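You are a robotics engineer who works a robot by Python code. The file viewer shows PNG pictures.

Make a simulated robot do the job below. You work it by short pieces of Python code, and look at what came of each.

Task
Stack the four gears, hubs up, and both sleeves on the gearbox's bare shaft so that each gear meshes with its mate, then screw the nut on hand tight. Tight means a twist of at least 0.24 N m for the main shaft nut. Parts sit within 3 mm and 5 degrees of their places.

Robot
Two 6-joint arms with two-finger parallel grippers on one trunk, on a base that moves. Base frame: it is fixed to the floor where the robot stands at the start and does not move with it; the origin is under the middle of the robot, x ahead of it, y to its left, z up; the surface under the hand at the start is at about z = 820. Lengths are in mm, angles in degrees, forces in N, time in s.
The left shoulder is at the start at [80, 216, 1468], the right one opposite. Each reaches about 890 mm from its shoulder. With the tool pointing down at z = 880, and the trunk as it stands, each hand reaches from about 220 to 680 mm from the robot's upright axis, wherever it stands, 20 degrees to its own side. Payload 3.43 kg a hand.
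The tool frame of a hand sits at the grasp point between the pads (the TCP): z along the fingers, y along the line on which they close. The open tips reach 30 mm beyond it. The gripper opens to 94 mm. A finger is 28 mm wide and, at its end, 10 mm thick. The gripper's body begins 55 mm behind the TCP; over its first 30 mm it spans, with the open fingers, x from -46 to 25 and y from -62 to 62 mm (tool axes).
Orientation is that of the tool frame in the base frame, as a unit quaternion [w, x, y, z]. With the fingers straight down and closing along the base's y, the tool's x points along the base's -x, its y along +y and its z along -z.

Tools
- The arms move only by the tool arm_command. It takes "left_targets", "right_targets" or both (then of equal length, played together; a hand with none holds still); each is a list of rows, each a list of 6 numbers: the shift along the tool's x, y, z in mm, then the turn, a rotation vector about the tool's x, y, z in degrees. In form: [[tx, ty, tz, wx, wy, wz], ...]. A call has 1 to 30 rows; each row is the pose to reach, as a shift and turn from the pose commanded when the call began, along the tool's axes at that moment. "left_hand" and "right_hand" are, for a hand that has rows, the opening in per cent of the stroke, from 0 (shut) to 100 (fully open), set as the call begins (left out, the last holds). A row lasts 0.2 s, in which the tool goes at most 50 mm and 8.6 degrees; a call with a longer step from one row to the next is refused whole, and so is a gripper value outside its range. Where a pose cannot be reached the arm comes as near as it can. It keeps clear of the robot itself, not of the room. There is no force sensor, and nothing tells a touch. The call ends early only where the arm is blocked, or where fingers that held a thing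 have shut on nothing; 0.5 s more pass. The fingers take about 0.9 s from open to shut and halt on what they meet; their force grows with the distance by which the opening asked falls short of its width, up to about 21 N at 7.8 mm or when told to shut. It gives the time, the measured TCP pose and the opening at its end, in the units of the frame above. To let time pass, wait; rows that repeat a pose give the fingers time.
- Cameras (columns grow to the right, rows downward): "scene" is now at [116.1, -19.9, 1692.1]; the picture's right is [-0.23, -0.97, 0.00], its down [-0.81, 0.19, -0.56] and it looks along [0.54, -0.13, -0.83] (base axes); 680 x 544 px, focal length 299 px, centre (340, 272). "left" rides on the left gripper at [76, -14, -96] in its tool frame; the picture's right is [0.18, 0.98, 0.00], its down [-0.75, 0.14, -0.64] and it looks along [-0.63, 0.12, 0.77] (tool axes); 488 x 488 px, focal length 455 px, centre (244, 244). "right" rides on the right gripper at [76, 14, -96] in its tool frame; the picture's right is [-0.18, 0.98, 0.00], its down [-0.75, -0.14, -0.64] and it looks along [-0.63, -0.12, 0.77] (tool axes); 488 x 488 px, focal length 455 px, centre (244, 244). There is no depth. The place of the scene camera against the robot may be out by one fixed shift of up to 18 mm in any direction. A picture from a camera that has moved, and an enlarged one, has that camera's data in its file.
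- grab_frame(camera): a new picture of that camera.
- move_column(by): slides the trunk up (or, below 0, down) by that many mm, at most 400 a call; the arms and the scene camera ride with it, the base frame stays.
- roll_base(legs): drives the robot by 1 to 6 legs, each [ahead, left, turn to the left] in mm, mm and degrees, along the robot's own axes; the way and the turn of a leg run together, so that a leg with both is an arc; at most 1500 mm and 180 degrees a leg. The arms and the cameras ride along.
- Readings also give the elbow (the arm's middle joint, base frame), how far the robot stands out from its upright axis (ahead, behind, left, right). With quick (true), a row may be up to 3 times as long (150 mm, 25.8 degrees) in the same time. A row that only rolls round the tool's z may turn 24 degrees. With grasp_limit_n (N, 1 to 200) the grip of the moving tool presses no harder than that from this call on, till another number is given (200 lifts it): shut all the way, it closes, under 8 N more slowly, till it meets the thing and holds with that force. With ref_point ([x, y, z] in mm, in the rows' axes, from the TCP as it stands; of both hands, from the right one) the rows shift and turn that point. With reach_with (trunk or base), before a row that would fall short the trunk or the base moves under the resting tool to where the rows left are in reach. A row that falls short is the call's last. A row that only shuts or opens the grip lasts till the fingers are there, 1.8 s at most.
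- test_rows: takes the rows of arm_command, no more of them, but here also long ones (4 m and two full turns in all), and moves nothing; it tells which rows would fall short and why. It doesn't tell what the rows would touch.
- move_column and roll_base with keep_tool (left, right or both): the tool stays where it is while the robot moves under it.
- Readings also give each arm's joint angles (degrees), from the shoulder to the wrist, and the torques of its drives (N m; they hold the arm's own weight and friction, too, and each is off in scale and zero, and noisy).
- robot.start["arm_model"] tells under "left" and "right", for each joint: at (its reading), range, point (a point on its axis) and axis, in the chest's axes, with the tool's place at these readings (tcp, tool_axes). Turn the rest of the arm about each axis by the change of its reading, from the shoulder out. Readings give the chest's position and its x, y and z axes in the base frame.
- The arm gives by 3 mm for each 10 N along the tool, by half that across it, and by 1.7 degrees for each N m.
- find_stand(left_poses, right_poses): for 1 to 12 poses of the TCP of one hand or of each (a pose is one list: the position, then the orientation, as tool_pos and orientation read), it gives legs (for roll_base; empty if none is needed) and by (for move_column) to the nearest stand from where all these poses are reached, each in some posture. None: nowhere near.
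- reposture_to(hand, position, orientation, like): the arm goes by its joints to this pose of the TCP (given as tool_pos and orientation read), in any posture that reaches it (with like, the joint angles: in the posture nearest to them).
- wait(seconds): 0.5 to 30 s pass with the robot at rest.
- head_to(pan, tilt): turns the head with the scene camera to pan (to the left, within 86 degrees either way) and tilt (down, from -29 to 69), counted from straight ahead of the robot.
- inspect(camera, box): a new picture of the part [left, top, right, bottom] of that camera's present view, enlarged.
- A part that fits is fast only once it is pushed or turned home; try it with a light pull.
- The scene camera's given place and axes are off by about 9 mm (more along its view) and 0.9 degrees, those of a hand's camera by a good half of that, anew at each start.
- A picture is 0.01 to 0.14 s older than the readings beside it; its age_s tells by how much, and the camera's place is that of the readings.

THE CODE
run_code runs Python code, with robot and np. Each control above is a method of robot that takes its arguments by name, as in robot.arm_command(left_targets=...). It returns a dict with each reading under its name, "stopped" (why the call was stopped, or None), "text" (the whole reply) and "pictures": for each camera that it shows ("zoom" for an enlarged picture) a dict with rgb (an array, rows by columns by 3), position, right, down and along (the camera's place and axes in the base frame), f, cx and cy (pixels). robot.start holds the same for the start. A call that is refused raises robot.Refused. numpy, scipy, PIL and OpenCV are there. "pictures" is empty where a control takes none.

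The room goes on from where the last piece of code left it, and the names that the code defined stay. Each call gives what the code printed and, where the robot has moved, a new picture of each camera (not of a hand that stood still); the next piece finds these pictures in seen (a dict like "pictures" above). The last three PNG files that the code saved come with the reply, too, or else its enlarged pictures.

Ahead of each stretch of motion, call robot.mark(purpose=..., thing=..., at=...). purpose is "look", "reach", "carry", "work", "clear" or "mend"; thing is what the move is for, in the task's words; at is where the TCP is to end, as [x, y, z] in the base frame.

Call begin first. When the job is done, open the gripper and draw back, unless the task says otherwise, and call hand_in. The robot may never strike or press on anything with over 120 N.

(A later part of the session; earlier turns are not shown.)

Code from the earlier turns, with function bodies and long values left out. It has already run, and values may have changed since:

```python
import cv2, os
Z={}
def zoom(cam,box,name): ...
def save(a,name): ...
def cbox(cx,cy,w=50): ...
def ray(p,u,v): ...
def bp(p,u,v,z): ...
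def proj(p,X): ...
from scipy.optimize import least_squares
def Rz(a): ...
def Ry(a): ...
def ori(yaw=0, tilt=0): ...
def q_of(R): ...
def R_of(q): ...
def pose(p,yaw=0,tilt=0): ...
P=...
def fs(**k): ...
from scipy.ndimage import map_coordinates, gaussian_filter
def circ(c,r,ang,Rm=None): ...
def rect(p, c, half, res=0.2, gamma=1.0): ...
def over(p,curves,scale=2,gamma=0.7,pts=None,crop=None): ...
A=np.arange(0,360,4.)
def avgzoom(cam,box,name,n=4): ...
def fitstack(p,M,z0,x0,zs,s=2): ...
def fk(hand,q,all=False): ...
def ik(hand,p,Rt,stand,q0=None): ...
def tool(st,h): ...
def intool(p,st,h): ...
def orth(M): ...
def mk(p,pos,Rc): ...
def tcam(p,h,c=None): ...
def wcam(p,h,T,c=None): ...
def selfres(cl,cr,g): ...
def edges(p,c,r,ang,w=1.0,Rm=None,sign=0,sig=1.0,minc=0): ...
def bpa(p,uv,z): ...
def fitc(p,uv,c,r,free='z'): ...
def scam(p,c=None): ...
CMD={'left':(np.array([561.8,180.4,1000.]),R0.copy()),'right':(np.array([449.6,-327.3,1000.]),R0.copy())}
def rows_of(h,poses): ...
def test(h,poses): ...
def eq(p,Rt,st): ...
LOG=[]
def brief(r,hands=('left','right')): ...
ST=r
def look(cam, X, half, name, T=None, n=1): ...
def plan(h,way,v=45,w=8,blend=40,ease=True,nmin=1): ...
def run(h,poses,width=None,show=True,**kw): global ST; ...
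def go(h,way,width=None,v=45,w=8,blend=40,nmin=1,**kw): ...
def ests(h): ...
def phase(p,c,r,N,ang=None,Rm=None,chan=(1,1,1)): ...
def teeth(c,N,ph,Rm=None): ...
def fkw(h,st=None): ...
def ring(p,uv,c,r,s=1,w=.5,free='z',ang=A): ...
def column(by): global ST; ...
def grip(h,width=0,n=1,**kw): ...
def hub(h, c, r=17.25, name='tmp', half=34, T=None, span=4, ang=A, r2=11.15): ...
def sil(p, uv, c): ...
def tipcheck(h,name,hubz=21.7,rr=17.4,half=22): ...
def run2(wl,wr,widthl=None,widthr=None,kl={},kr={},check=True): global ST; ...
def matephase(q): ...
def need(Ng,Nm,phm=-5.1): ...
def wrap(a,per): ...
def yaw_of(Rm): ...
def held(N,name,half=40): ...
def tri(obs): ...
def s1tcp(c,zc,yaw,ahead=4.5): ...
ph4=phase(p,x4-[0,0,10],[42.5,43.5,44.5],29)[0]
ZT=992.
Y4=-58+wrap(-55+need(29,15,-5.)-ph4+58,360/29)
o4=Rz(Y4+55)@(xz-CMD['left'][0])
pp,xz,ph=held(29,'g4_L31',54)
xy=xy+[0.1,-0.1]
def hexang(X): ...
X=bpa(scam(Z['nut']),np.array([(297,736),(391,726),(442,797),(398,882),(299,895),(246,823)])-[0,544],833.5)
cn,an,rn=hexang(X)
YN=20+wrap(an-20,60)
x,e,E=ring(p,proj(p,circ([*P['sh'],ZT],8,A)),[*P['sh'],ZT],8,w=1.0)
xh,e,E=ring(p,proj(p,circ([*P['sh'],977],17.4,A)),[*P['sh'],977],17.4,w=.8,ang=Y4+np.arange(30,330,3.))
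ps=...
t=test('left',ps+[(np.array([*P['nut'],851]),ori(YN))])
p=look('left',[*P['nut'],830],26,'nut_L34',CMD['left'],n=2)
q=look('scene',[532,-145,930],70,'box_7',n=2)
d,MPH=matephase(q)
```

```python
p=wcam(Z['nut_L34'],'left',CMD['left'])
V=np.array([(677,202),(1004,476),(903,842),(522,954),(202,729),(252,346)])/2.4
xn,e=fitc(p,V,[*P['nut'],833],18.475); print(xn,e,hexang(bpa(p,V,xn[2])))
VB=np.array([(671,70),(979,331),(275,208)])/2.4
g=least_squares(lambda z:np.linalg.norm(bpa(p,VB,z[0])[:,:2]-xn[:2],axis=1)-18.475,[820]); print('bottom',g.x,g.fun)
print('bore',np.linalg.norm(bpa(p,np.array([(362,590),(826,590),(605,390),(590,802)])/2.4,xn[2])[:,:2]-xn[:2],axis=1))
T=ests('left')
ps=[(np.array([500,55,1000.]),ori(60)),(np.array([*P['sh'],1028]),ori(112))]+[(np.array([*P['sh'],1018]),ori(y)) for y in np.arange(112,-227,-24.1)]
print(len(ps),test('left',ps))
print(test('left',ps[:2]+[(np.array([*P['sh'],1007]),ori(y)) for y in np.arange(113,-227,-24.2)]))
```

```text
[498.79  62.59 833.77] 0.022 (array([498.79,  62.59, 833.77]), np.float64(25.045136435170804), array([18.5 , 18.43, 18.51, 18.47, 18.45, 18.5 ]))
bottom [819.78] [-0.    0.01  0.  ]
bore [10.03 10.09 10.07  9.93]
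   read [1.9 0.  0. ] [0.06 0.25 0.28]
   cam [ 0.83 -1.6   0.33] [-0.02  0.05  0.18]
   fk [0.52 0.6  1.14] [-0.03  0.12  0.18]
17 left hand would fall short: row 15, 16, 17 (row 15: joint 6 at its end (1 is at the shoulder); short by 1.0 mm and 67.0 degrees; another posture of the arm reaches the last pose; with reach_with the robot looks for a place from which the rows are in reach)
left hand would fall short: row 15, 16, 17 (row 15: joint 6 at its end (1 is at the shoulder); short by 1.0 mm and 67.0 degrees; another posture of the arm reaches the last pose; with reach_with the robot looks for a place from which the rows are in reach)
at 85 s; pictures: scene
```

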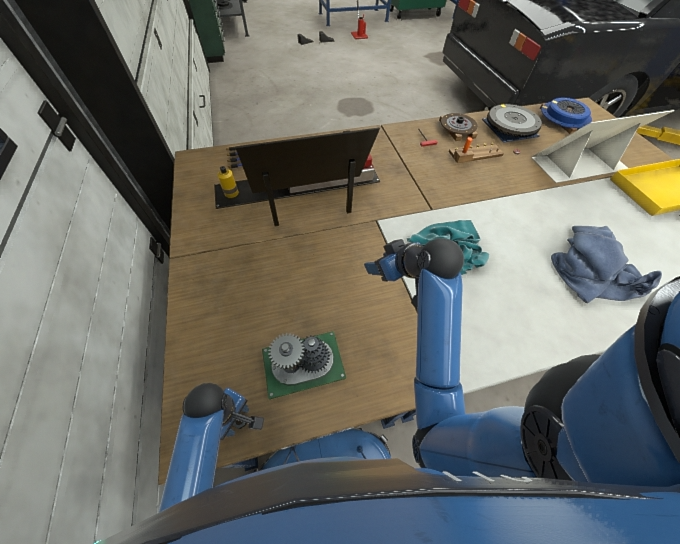

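```python
P['nut']=xn[:2]+[0.2,0.2]; YN=25.05
go('left',[([*P['nut'],852.6],ori(YN))],v=16)
grip('left',23); assert 29<ST['left_width']<33
def hexfit(p,c,ang0,R_=18.475,sides=range(6),w=.9,span=2.0):
    # fit the top hexagon (centre, height, angle) to the picture's edges
    im=gaussian_filter(np.sqrt(p['rgb'].astype(float)),(1.0,1.0,0)); v=np.r_[c,ang0]
    for it,ww in enumerate((span,w,.5)):
        obs=[]
        for k in sides:
            a=np.radians(v[3]+30+60*k); n=np.array([np.cos(a),np.sin(a),0]); tt_=np.array([-n[1],n[0],0]); ds=np.linspace(-ww,ww,61)
            for s in np.linspace(-7,7,12):
                uv=proj(p,v[:3]+n*(R_*.8660254)+tt_*s+ds[:,None]*n)
                val=np.stack([map_coordinates(im[...,j],[uv[:,1]-.5,uv[:,0]-.5],order=1) for j in range(3)],-1)
                g=np.linalg.norm(np.gradient(gaussian_filter(val,(1.5,0)),axis=0),axis=1); i=np.argmax(g)
                if 1<i<59: obs.append((k,*uv[i]))
        obs=np.array(obs)
        def res(v):
            X=bpa(p,obs[:,1:],v[2])-v[:3]; a=np.radians(v[3]+30+60*obs[:,0]); return X[:,0]*np.cos(a)+X[:,1]*np.sin(a)-R_*.8660254
        f=least_squares(res,v,loss='soft_l1',f_scale=.3); f=least_squares(res,f.x,loss='cauchy',f_scale=.08); v=f.x
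    return v,round(float(np.median(abs(f.fun))),3)
def hexpts(v): 
    C=circ(v[:3],18.475,v[3]+np.arange(7)*60.); return np.vstack([np.linspace(C[i],C[i+1],8) for i in range(6)])
p=look('left',[*P['nut'],830],26,'nut_L35',CMD['left'],n=2); v,e=hexfit(p,[*P['nut'],833.8],YN,sides=(0,2,3,5)); print(v,e)
NO=CMD['left'][1].T@(v[:3]-CMD['left'][0]); print('nut top in tool',NO)
save(over(p,[hexpts(v)],2,.5),'b.png')
assert np.linalg.norm(NO[:2])<1.5
robot.mark(purpose='carry',thing='nut',at=[537.6,-128,1020])
Y=112.; xy=P['sh']-(ori(Y)@NO)[:2]
ps=plan('left',[([503,45,990],ori(60)),([522,-55,1034],ori(92)),([*xy,1029],ori(Y))],blend=[60,25]); t=test('left',ps); print(len(ps),t); assert 'every row' in t
run('left',ps); T=ests('left')
p=look('left',[*P['sh'],1000],34,'nut_L36',CMD['left'],n=2); v,e=hexfit(p,CMD['left'][0]+CMD['left'][1]@NO,Y,sides=(0,2,3,5),span=1); print(v,e)
save(over(p,[hexpts(v),circ([*P['sh'],ZT],8,A),circ([*P['sh'],976.9],17.4,A),circ([*P['sh'],976.9],11.4,A)],2.4,.5),'a.png')
print(robot.test_rows(left_targets=[[0,0,10,0,0,a] for a in np.linspace(0,338,16)])['text'])
```

```text
t 86.0 stopped None base [176.1, 11.2, -25.0] chest [176.5, 9.9, 1507.0]
  left [500.5  62.5 853.3] d [ 1.51 -0.29  0.7 ] rot [ 0.09  0.14 -0.09] w 49.8 
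    q [-9.0, -23.2, 0.0, 101.4, 0.0, -78.4, 58.8] tq [1.76, -0.84, 0.39, 6.31, 0.03, -0.07, 0.08]
t 86.9 stopped None base [176.1, 11.2, -25.0] chest [176.4, 9.9, 1507.0]
  left [500.5  62.5 853.1] d [ 1.51 -0.29  0.5 ] rot [ 0.09  0.14 -0.09] w 31.7 
    q [-8.9, -23.2, 0.0, 101.3, 0.0, -78.3, 58.8] tq [1.31, -0.78, 0.38, 6.14, 0.01, -0.01, 0.1]
[498.87  62.77 834.02  25.26] 0.014
nut top in tool [ 0.12  0.03 18.58]
13 every row is in reach
t 89.9 stopped None base [176.1, 11.2, -25.0] chest [176.6, 9.6, 1507.0]
  left [ 539.  -128.  1028.3] d [ 1.46 -0.12 -0.7 ] rot [0.32 0.06 0.17] w 31.7 
    q [-31.4, 2.5, 0.0, 110.0, -0.1, -112.7, 168.4] tq [1.76, 8.29, 0.44, 6.73, 0.07, 0.09, 0.06]
   read [ 1.46 -0.12 -0.7 ] [0.32 0.06 0.17]
   cam [ 2.6  -2.11 -0.31] [ 0.26  0.13 -0.06]
   fk [0.34 0.67 0.2 ] [0.21 0.02 0.07]
[ 537.41 -127.75 1009.9   112.21] 0.02
every row is in reach
at 90 s; pictures: scene, left, b.png, a.png
```

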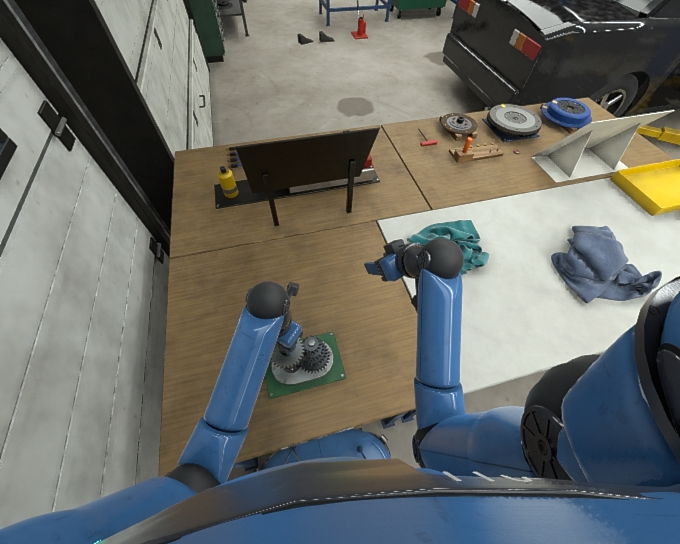

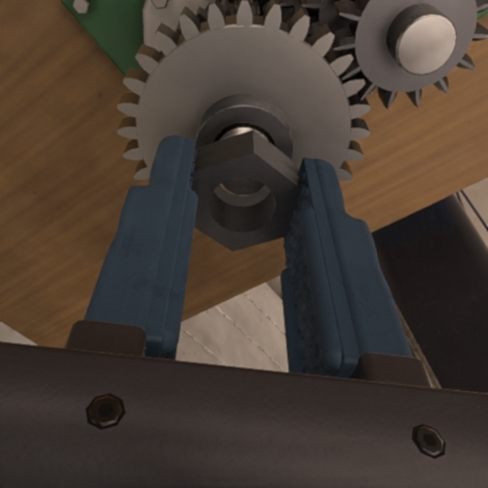

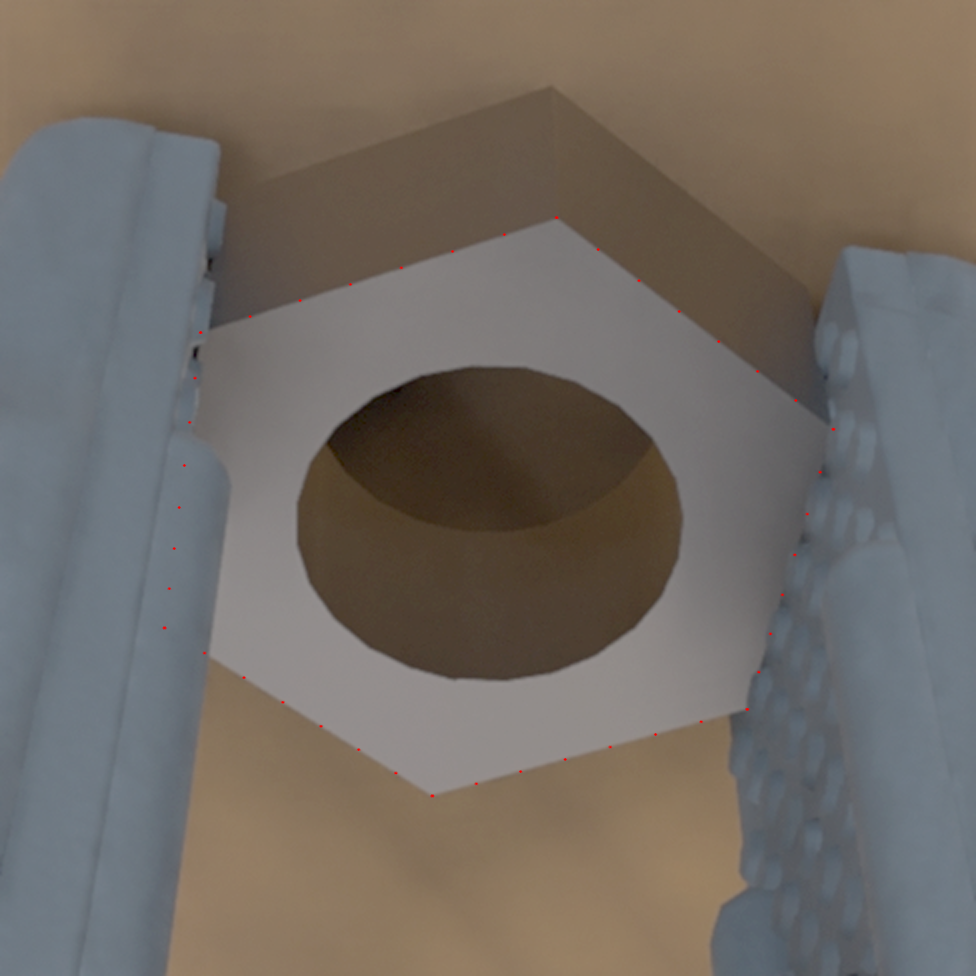

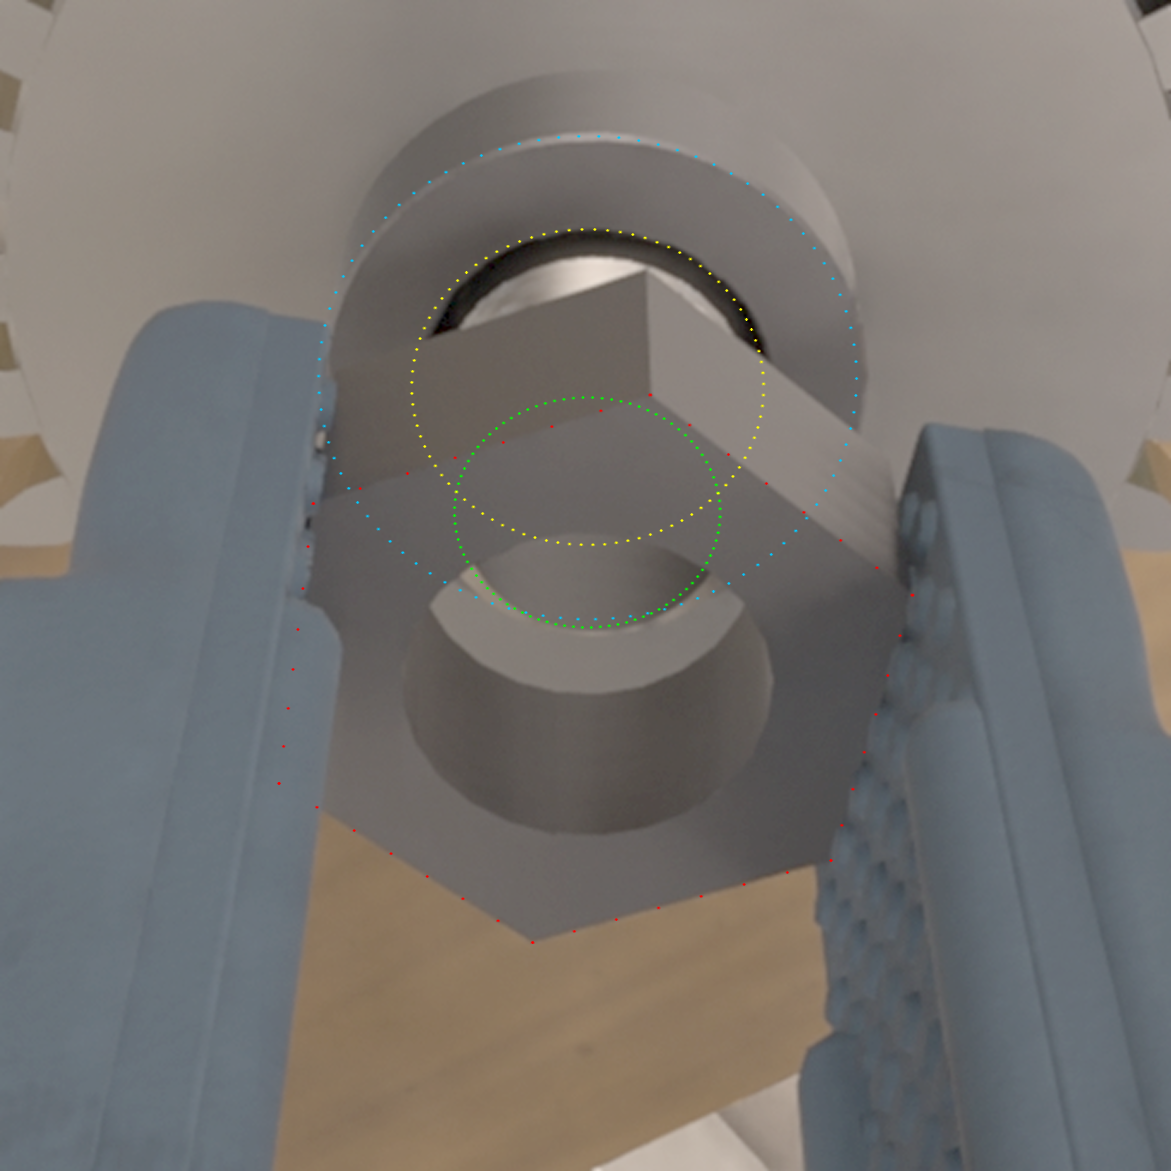

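```python
XY=np.array([537.25,-128.15])
run('left',[(np.array([*XY,z]),ori(Y)) for z in (1026.5,1023.5,1021.3,1020.0)]); T=ests('left')
def nutstate(name,dz_guess,sides=(0,2,3,5),top=None,ang=None,pic='a.png',rng=3.0):
    # gives the nut's top (fit) and how far the shaft's tip lies below it
    t,Rm=CMD['left']; y=yaw_of(Rm); c=t+Rm@NO if top is None else np.array([*t[:2],top])
    p=look('left',c-[0,0,4],28,name,CMD['left'],n=3)
    v,e=hexfit(p,c,y if ang is None else ang,sides=sides,span=1.3)
    im=gaussian_filter(np.sqrt(p['rgb'].astype(float)),(1.0,1.0,0)); gy,gx=np.gradient(im,axis=(0,1)); G=np.sqrt((gx**2+gy**2).sum(-1))
    dzs=np.arange(dz_guess-rng,dz_guess+rng,.05); sc=[]
    for dz in dzs:
        half=np.clip(150-dz*7.5,55,170); uv=proj(p,circ(v[:3]-[0,0,dz],8,y+np.linspace(-half,half,80))); sc.append(np.sqrt(map_coordinates(G,[uv[:,1]-.5,uv[:,0]-.5],order=1)).mean())
    dz=dzs[int(np.argmax(sc))]
    print('  nut top',v[:3],'in tool',Rm.T@(v[:3]-t),'angle to hand %.2f'%wrap(v[3]-y,60),'err',e,'tip below nut top %.2f'%dz,'gap to hub %.2f'%(dz+1))
    im=over(p,[hexpts(v),circ(v[:3]-[0,0,dz],8,A),circ(v[:3]-[0,0,dz+15],17.3,A)],2.2,.5)
    if pic: save(im,pic)
    return v,dz,im
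v,dz,_=nutstate('N1',11)
```

```text
t 90.9 stopped None base [176.1, 11.2, -25.0] chest [176.3, 9.9, 1507.0]
  left [ 538.7 -127.1 1020.4] d [1.45 1.05 0.4 ] rot [0.16 0.03 0.02] w 31.7 
    q [-31.4, 2.2, 0.0, 108.8, 0.0, -111.3, 168.3] tq [1.11, 8.39, 0.37, 6.39, -0.15, 0.09, 0.13]
   read [1.45 1.05 0.4 ] [0.16 0.03 0.02]
   cam [ 2.92 -0.75  0.19] [0.23 0.18 0.02]
   fk [0.32 0.81 0.84] [ 0.24  0.15 -0.07]
  nut top [ 537.12 -128.05 1000.93] in tool [-0.14  0.08 19.07] angle to hand 0.18 err 0.017 tip below nut top 9.80 gap to hub 10.80
at 91 s; pictures: scene, left, a.png
```

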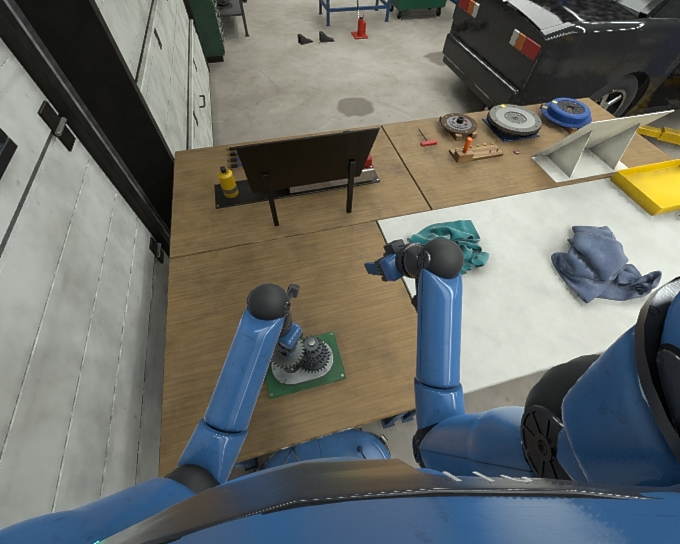

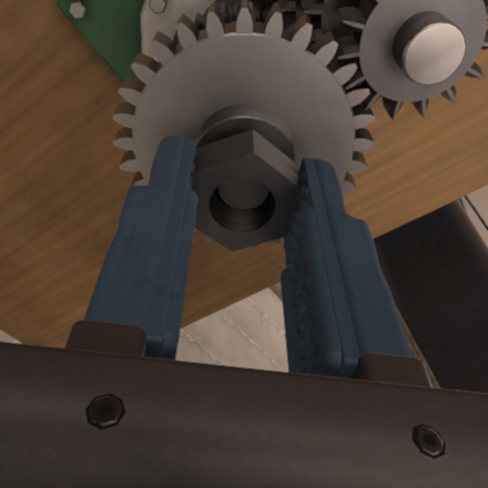

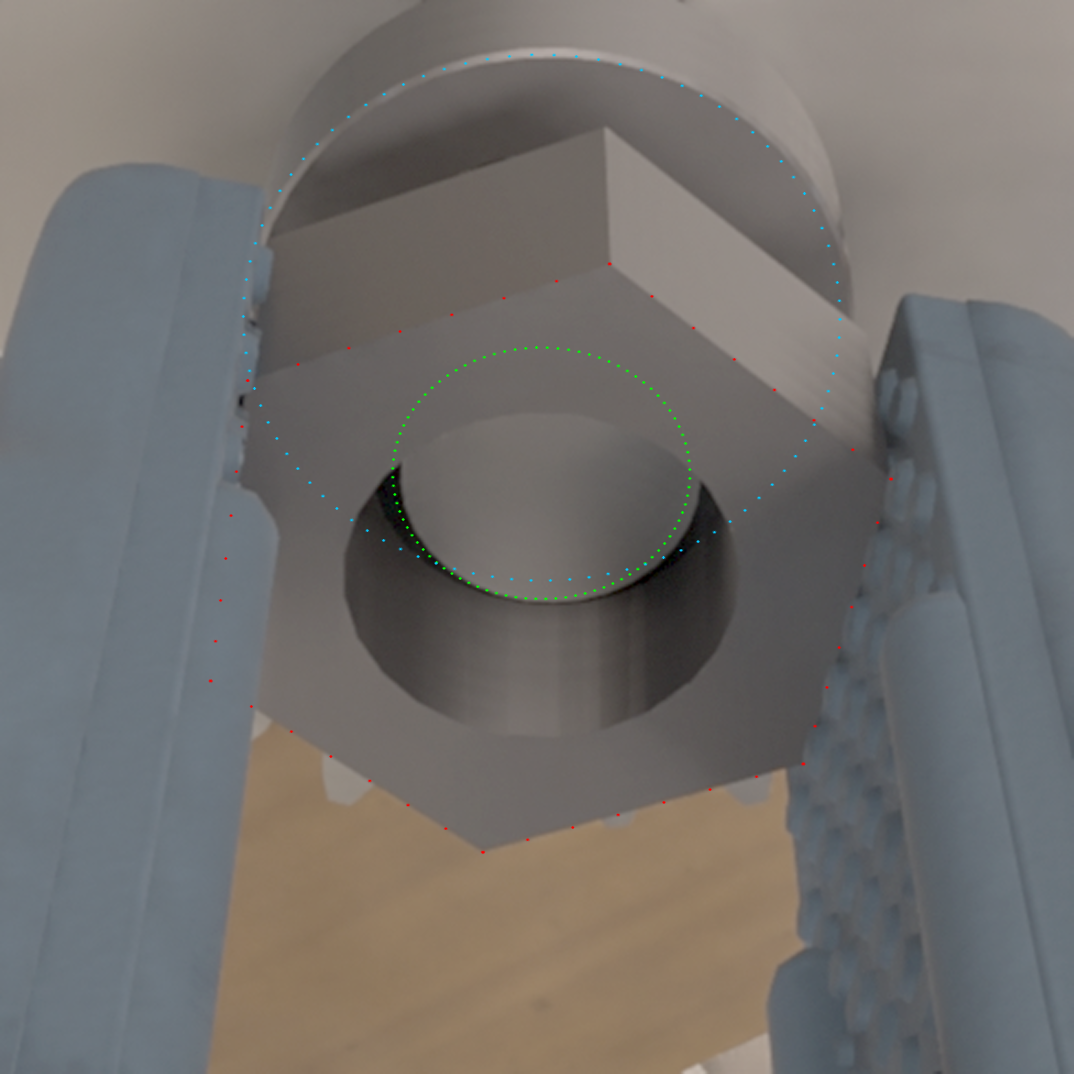

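```python
XY=np.array([536.95,-128.3])
run('left',[(np.array([*XY,1017.8]),ori(Y))]); T=ests('left')
v,dz,_=nutstate('N2',8.5)
```

```text
t 91.5 stopped None base [176.1, 11.2, -25.0] chest [176.4, 9.8, 1507.0]
  left [ 538.4 -126.4 1016.8] d [ 1.45  1.9  -1.  ] rot [0.16 0.03 0.02] w 31.7 
    q [-31.4, 2.1, 0.0, 108.5, 0.0, -110.8, 168.3] tq [1.45, 9.13, 0.37, 6.25, -0.04, 0.02, 0.11]
   read [ 1.45  1.9  -1.  ] [0.16 0.03 0.02]
   cam [ 3.6  -0.92 -0.56] [ 0.28  0.03 -0.11]
   fk [0.77 0.73 0.79] [ 0.16  0.1  -0.07]
  nut top [ 536.83 -128.2   998.73] in tool [-0.14  0.08 19.07] angle to hand 0.18 err 0.016 tip below nut top 6.80 gap to hub 7.80
at 91 s; pictures: scene, a.png
```

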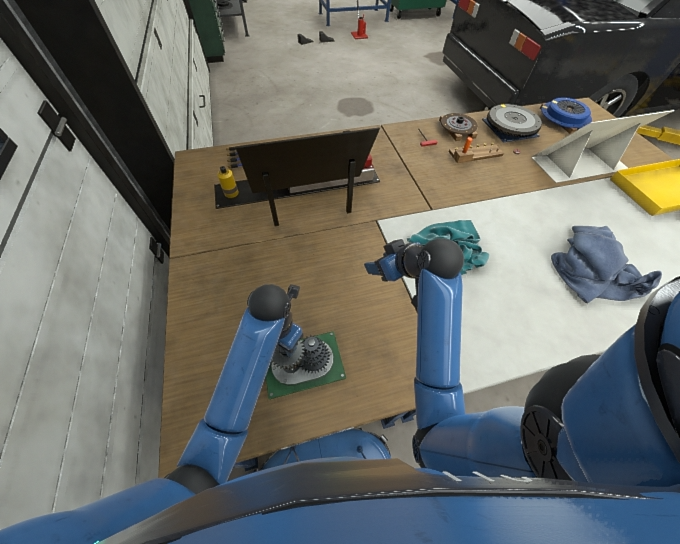

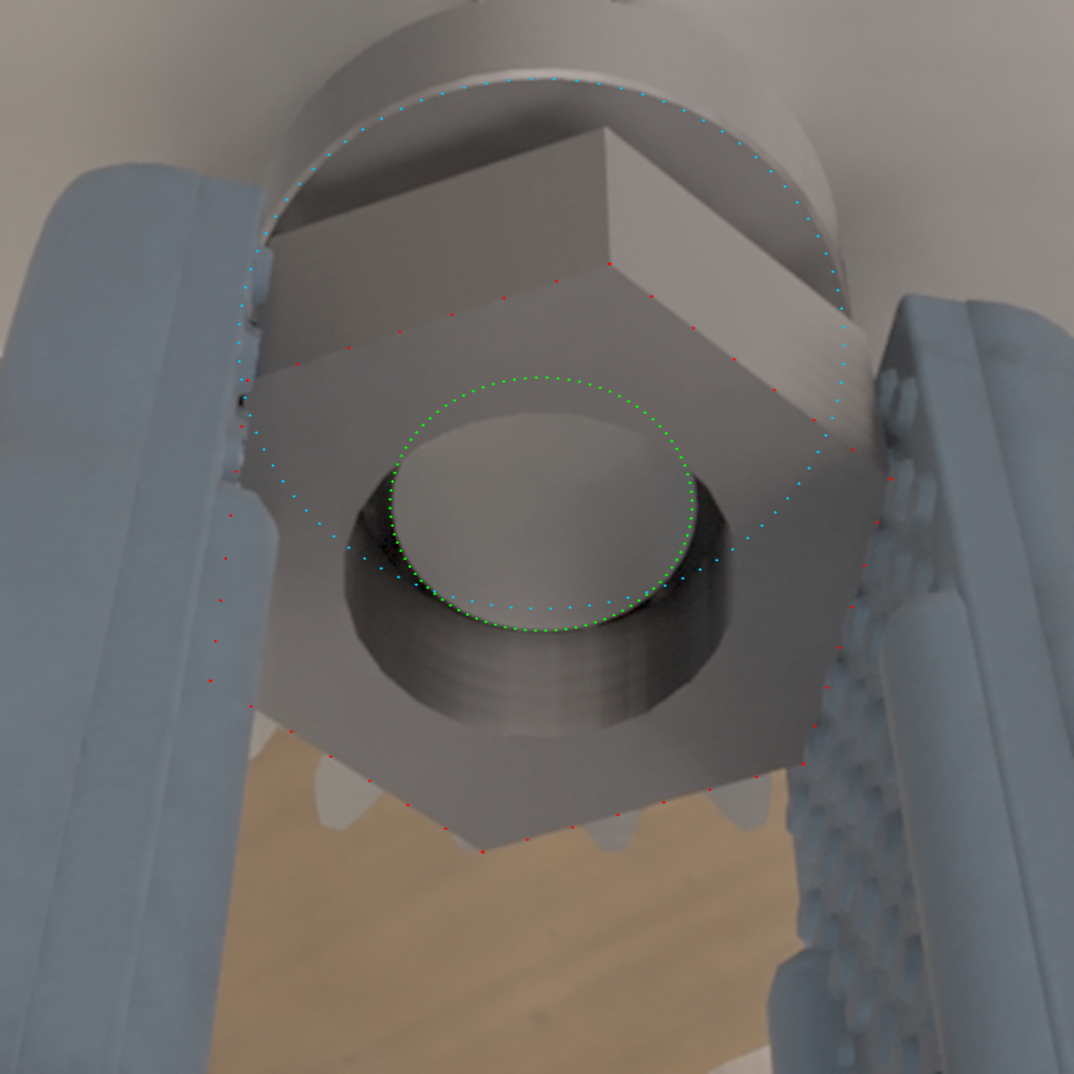

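```python
run('left',[(np.array([*XY,z]),ori(Y)) for z in (1015.6,1013.8)]); T=ests('left')
v,dz,_=nutstate('N3',4.5)
```

```text
t 92.2 stopped None base [176.1, 11.2, -25.0] chest [174.8, 10.7, 1505.6]
  left [ 538.4 -127.8 1017.1] d [1.45 0.5  3.3 ] rot [ 0.1  -0.06  0.02] w 31.7 
    q [-31.4, 2.1, 0.0, 108.2, 0.0, -110.4, 168.3] tq [1.12, 7.08, 0.41, 4.61, 0.0, -0.04, 0.13]
   read [1.45 0.5  3.3 ] [ 0.1  -0.06  0.02]
   cam [ 2.66 -1.34  2.58] [ 0.2   0.07 -0.12]
   fk [1.19 0.1  1.76] [ 0.07  0.04 -0.07]
  nut top [ 536.74 -128.07  994.34] in tool [-0.29  0.11 19.46] angle to hand 0.12 err 0.015 tip below nut top 5.25 gap to hub 6.25
at 92 s; pictures: scene, a.png
```

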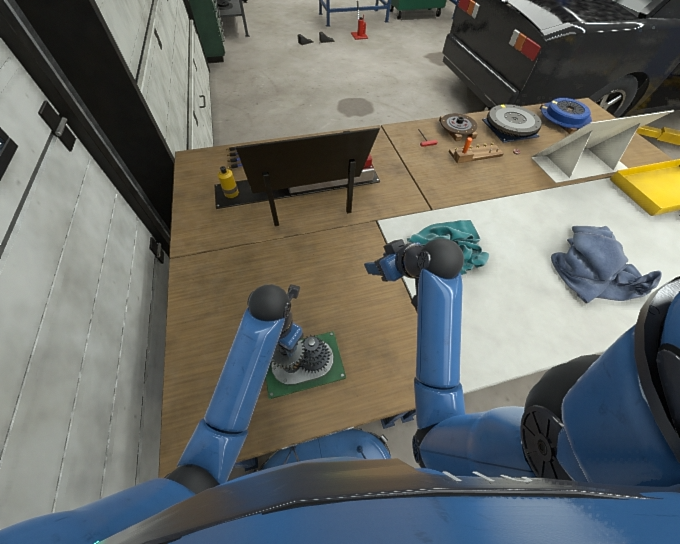

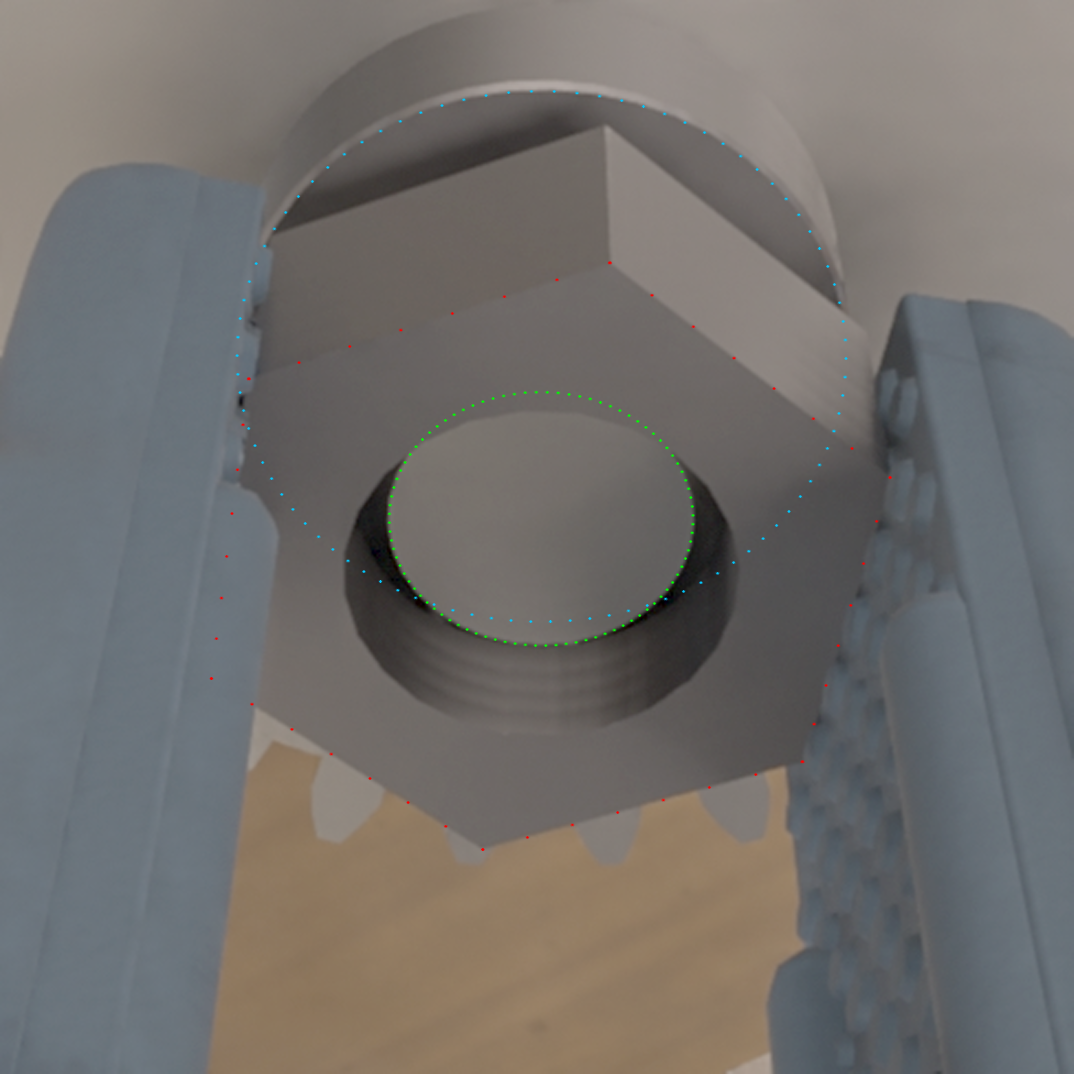

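```python
YAW=112.
def roll(deg,width=None,step=23.5,dz=0.,lead=0,**kw):
    # deg>0 is clockwise seen from above
    global ST,YAW
    n=int(np.ceil(abs(deg)/step)); wt=np.ones(n)
    if n>3:
        n+=1; wt=np.ones(n); wt[0]=wt[-1]=.5
    s=np.r_[np.zeros(lead),np.cumsum(wt)/wt.sum()]
    a={'left_targets':[[0,0,float(dz*u),0,0,float(deg*u)] for u in s]}
    if width is not None: a['left_hand']=width/.94
    r=robot.arm_command(**a,**kw); ST=r; YAW-=deg
    CMD['left']=(CMD['left'][0]-[0,0,dz],ori(YAW)); LOG.append(('left',CMD['left'],r)); brief(r,('left',))
    if r['stopped']: print(r['text']); raise RuntimeError('stopped')
robot.mark(purpose='work',thing='nut',at=[537,-128.3,1009])
roll(330); T=ests('left')
v,dz,_=nutstate('N4',3.5)
```

```text
t 95.7 stopped None base [176.1, 11.2, -25.0] chest [175.3, 10.2, 1505.5]
  left [ 539.5 -127.  1014. ] d [2.55 1.3  0.2 ] rot [0.15 0.07 0.19] w 31.7 
    q [-31.4, 2.0, 0.0, 108.1, 0.1, -110.2, -161.4] tq [1.25, 7.4, 0.32, 5.73, 0.01, 0.07, 0.06]
   read [2.55 1.3  0.2 ] [0.15 0.07 0.19]
   cam [ 2.66 -1.01  1.63] [0.1  0.22 0.1 ]
   fk [0.72 0.23 0.49] [0.02 0.12 0.2 ]
  nut top [ 536.64 -128.15  994.3 ] in tool [-0.34  0.08 19.5 ] angle to hand 0.19 err 0.016 tip below nut top 3.90 gap to hub 4.90
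at 96 s; pictures: scene, left, a.png
```

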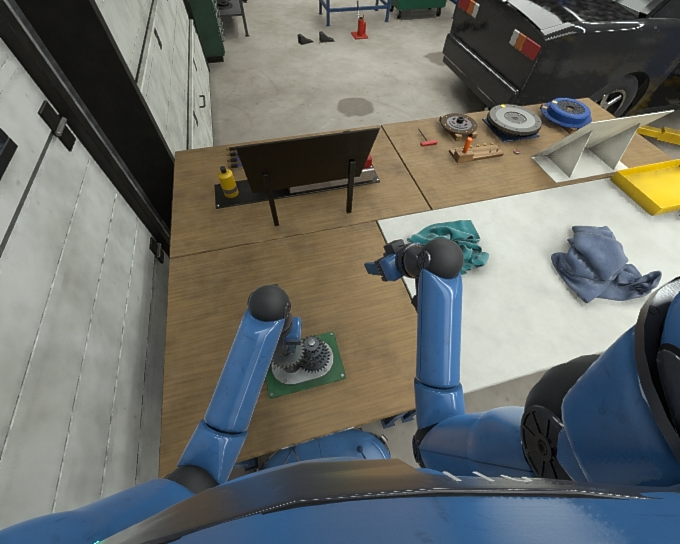

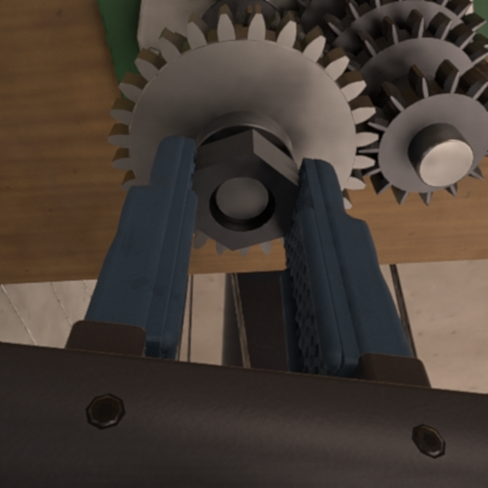

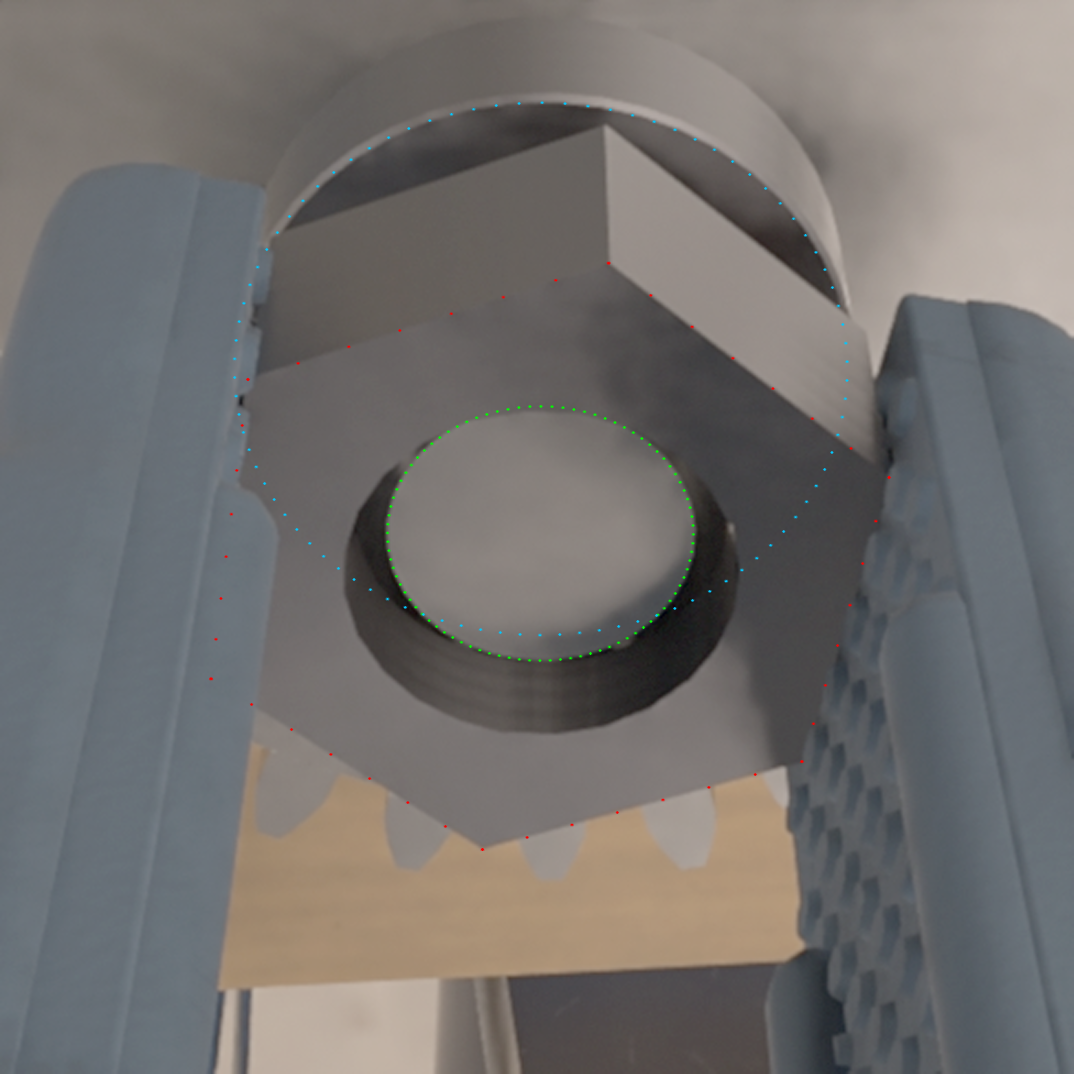

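```python
TOT=330; DZ=3.9; NO=np.array([-0.2,0.05,19.3])
def regrip(back=300,down=0.):
    global NO
    grip('left',46)
    try: roll(-back,dz=down)
    except robot.Refused as e: print('refused',e); roll(-back)
    top=991.7+DZ
    v,dz,im=nutstate('Nr',DZ,sides=(0,2,3,5),top=top,pic=None,rng=1.5)
    assert abs(wrap(v[3]-YAW,60))<6 and np.linalg.norm(v[:2]-CMD['left'][0][:2])<2
    NO=CMD['left'][1].T@(v[:3]-CMD['left'][0]); NO[1]=0.05
    grip('left',23); assert 30.5<ST['left_width']<32.6
    return im
def stroke(deg,**kw):
    global TOT,DZ
    try: roll(deg,dz=deg/240,**kw)
    except robot.Refused as e: print('refused',e); roll(deg,**kw)
    TOT+=deg
    v,DZ,im=nutstate('Ns',DZ-deg/240,pic=None,rng=1.5); print('total',TOT); return im
ims=[]
for i in range(2):
    ims.append(regrip()); ims.append(stroke(300))
save(np.hstack([cv2.resize(i,None,fx=.65,fy=.65,interpolation=cv2.INTER_AREA) for i in ims[2:]]),'a.png')
```

```text
t 96.4 stopped None base [176.1, 11.2, -25.0] chest [175.2, 9.4, 1506.6]
  left [ 538.5 -128.  1014.3] d [1.55 0.3  0.5 ] rot [0.15 0.07 0.08] w 45.5 
    q [-31.4, 2.0, 0.0, 107.9, 0.1, -110.1, -161.5] tq [1.34, 8.02, 0.35, 6.42, -0.06, 0.05, 0.15]
t 99.6 stopped None base [176.1, 11.2, -25.0] chest [175.1, 9.5, 1506.7]
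  left [ 538.3 -127.6 1014.2] d [1.35 0.7  0.4 ] rot [-0.06  0.25  0.13] w 45.5 
    q [-31.3, 1.9, 0.0, 108.0, 0.3, -110.0, 138.4] tq [1.33, 8.3, 0.39, 6.03, -0.03, 0.07, 0.06]
  nut top [ 537.02 -128.21  996.02] in tool [-0.1  -0.05 17.78] angle to hand 0.17 err 0.03 tip below nut top 3.90 gap to hub 4.90
t 100.6 stopped None base [176.1, 11.2, -25.0] chest [174.9, 9.6, 1506.7]
  left [ 538.4 -127.7 1013.9] d [1.45 0.6  0.1 ] rot [-0.06  0.25 -0.03] w 31.8 
    q [-31.3, 1.9, 0.0, 107.9, 0.3, -109.9, 138.3] tq [1.47, 8.85, 0.38, 6.41, 0.0, -0.04, 0.09]
t 103.8 stopped None base [176.1, 11.2, -25.0] chest [175.7, 9.0, 1506.6]
  left [ 538.9 -128.6 1011.5] d [ 1.95 -0.3  -1.05] rot [-0.22  0.07  0.08] w 31.8 
    q [-31.4, 1.6, 0.0, 108.1, 0.1, -109.5, -161.5] tq [1.18, 7.83, 0.3, 6.54, 0.05, -0.47, 0.07]
  nut top [ 536.65 -128.14  995.06] in tool [-0.34  0.06 17.49] angle to hand 0.28 err 0.016 tip below nut top 2.60 gap to hub 3.60
total 630
t 105.2 stopped None base [176.1, 11.2, -25.0] chest [174.9, 9.7, 1506.7]
  left [ 538.6 -129.4 1012.3] d [ 1.65 -1.1  -0.25] rot [-0.22  0.07  0.08] w 46.7 
    q [-31.5, 1.8, 0.0, 107.8, 0.1, -109.4, -161.4] tq [1.12, 8.74, 0.31, 6.25, -0.05, -0.01, 0.11]
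t 108.4 stopped None base [176.1, 11.2, -25.0] chest [174.9, 9.7, 1506.7]
  left [ 539.  -128.5 1012.4] d [ 2.05 -0.2  -0.15] rot [ 0.09  0.08 -0.03] w 46.7 
    q [-31.5, 1.9, 0.0, 107.7, -0.1, -109.7, 138.4] tq [1.78, 8.76, 0.4, 6.14, 0.06, -0.08, 0.11]
  nut top [ 536.5  -127.34  994.57] in tool [-0.89  0.58 17.98] angle to hand 0.18 err 0.015 tip below nut top 2.60 gap to hub 3.60
t 109.1 stopped None base [176.1, 11.2, -25.0] chest [174.7, 9.5, 1506.6]
  left [ 538.5 -128.6 1012.1] d [ 1.55 -0.3  -0.45] rot [0.17 0.15 0.13] w 31.5 
    q [-31.5, 1.9, 0.0, 107.6, 0.0, -109.7, 138.5] tq [0.82, 9.2, 0.38, 7.6, -0.06, -0.06, 0.17]
t 112.3 stopped None base [176.1, 11.2, -25.0] chest [176.5, 10.1, 1505.7]
  left [ 539.9 -128.3 1008.9] d [ 2.95  0.   -2.4 ] rot [-0.11  0.04  0.08] w 31.8 
    q [-31.5, 1.9, 0.0, 107.5, 0.0, -109.4, -161.5] tq [0.18, 10.62, 0.43, 7.15, 0.37, 0.32, 0.06]
  nut top [ 536.11 -127.73  993.58] in tool [-1.01  0.07 17.72] angle to hand 0.12 err 0.014 tip below nut top 1.30 gap to hub 2.30
total 930
at 112 s; pictures: scene, left, a.png
```

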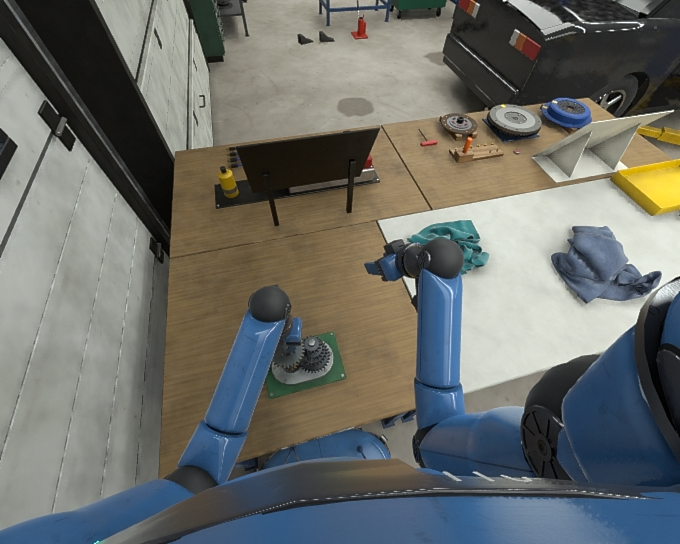

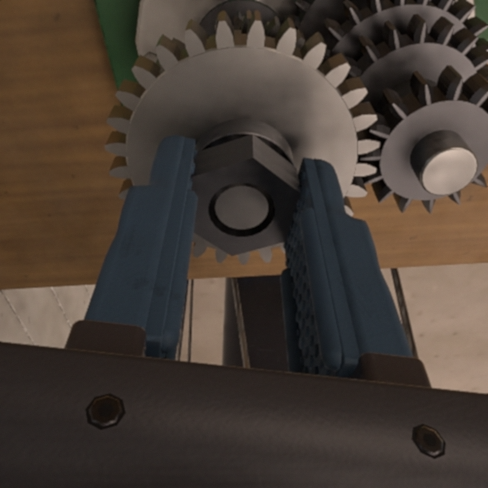

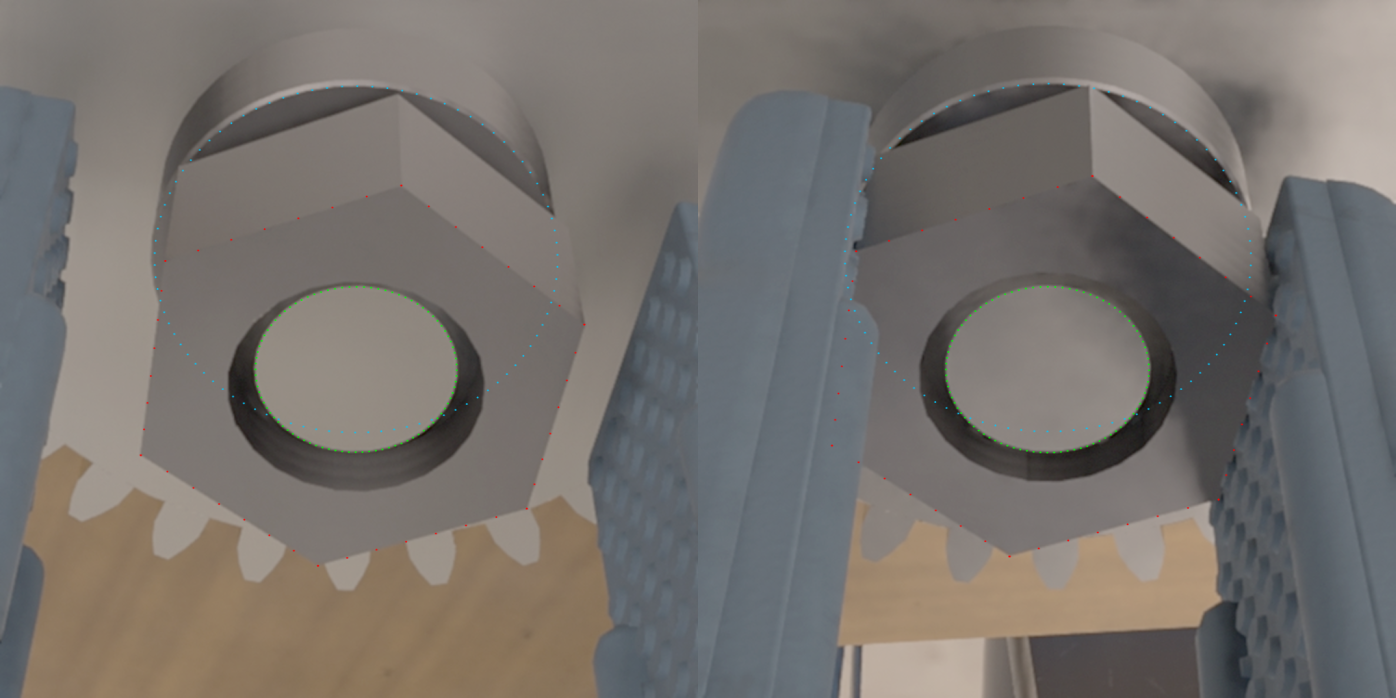

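```python
ims=[regrip(),stroke(300)]
assert abs(ST['left_joint torques'][6]-0.1)<0.15
ims.append(regrip())
save(ims[-1],'a.png')
tq=np.array([l[2]['left_joint torques'][6] for l in LOG]); print('free wrist torque',tq.mean(),tq.std())
```

```text
t 113.1 stopped None base [176.1, 11.2, -25.0] chest [175.7, 10.0, 1507.1]
  left [ 537.9 -129.3 1010.7] d [ 0.95 -1.   -0.6 ] rot [-0.11  0.04 -0.07] w 45.5 
    q [-31.4, 1.8, 0.0, 107.7, 0.1, -109.5, -161.6] tq [1.54, 8.98, 0.31, 6.16, -0.05, 0.09, 0.14]
t 116.4 stopped None base [176.1, 11.2, -25.0] chest [176.2, 9.8, 1507.1]
  left [ 538.6 -130.  1010.9] d [ 1.65 -1.7  -0.4 ] rot [-0.1  -0.24  0.3 ] w 45.5 
    q [-31.6, 1.8, 0.0, 107.7, -0.2, -109.3, 138.7] tq [1.43, 8.32, 0.36, 6.4, 0.08, -0.06, 0.08]
  nut top [ 536.65 -126.93  993.33] in tool [-1.32  0.48 17.97] angle to hand -0.35 err 0.011 tip below nut top 1.30 gap to hub 2.30
t 117.1 stopped None base [176.1, 11.2, -25.0] chest [176.1, 9.8, 1507.1]
  left [ 537.8 -129.1 1011.3] d [ 0.85 -0.8   0.  ] rot [-0.01 -0.16  0.13] w 31.3 
    q [-31.6, 1.9, 0.0, 107.7, -0.1, -109.5, 138.7] tq [1.56, 8.94, 0.33, 5.97, 0.06, 0.14, 0.08]
t 120.3 stopped None base [176.2, 11.2, -25.0] chest [177.1, 9.4, 1505.5]
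  left [ 538.2 -128.7 1010.8] d [ 1.25 -0.4   0.75] rot [ 0.22 -0.07 -0.07] w 31.4 
    q [-31.6, 1.8, 0.0, 107.5, -0.2, -109.4, -161.6] tq [-0.07, 8.2, 0.34, 5.83, 0.7, -0.07, 0.06]
  nut top [ 535.96 -127.57  991.3 ] in tool [-1.23  0.04 18.75] angle to hand -0.31 err 0.026 tip below nut top 0.05 gap to hub 1.05
total 1230
t 120.9 stopped None base [176.0, 11.2, -25.0] chest [173.8, 8.4, 1506.7]
  left [ 537.4 -128.7 1009.7] d [ 0.45 -0.4  -0.35] rot [ 0.07 -0.15 -0.28] w 45.4 
    q [-31.6, 1.7, 0.0, 107.6, -0.2, -109.3, -161.8] tq [1.43, 7.94, 0.43, 6.7, -0.04, 0.09, 0.14]
t 124.1 stopped None base [176.1, 11.2, -25.0] chest [175.1, 8.6, 1506.8]
  left [ 537.9 -127.7 1010.5] d [0.95 0.6  0.45] rot [ 0.15 -0.17  0.13] w 45.4 
    q [-31.6, 1.8, 0.0, 107.4, -0.1, -109.2, 138.6] tq [1.38, 8.81, 0.33, 6.16, -0.06, 0.1, 0.11]
  nut top [ 536.95 -127.24  992.17] in tool [-1.05  0.15 17.88] angle to hand -0.66 err 0.014 tip below nut top 0.05 gap to hub 1.05
t 124.8 stopped None base [176.1, 11.2, -25.0] chest [174.8, 8.8, 1506.8]
  left [ 538.1 -129.1 1010.4] d [ 1.15 -0.8   0.35] rot [ 0.15 -0.17  0.3 ] w 31.6 
    q [-31.6, 1.9, 0.0, 107.4, -0.1, -109.4, 138.7] tq [1.45, 8.87, 0.36, 6.41, -0.21, 0.12, 0.07]
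free wrist torque 0.10076923076923078 0.02585805586764863
at 125 s; pictures: scene, left, a.png
```

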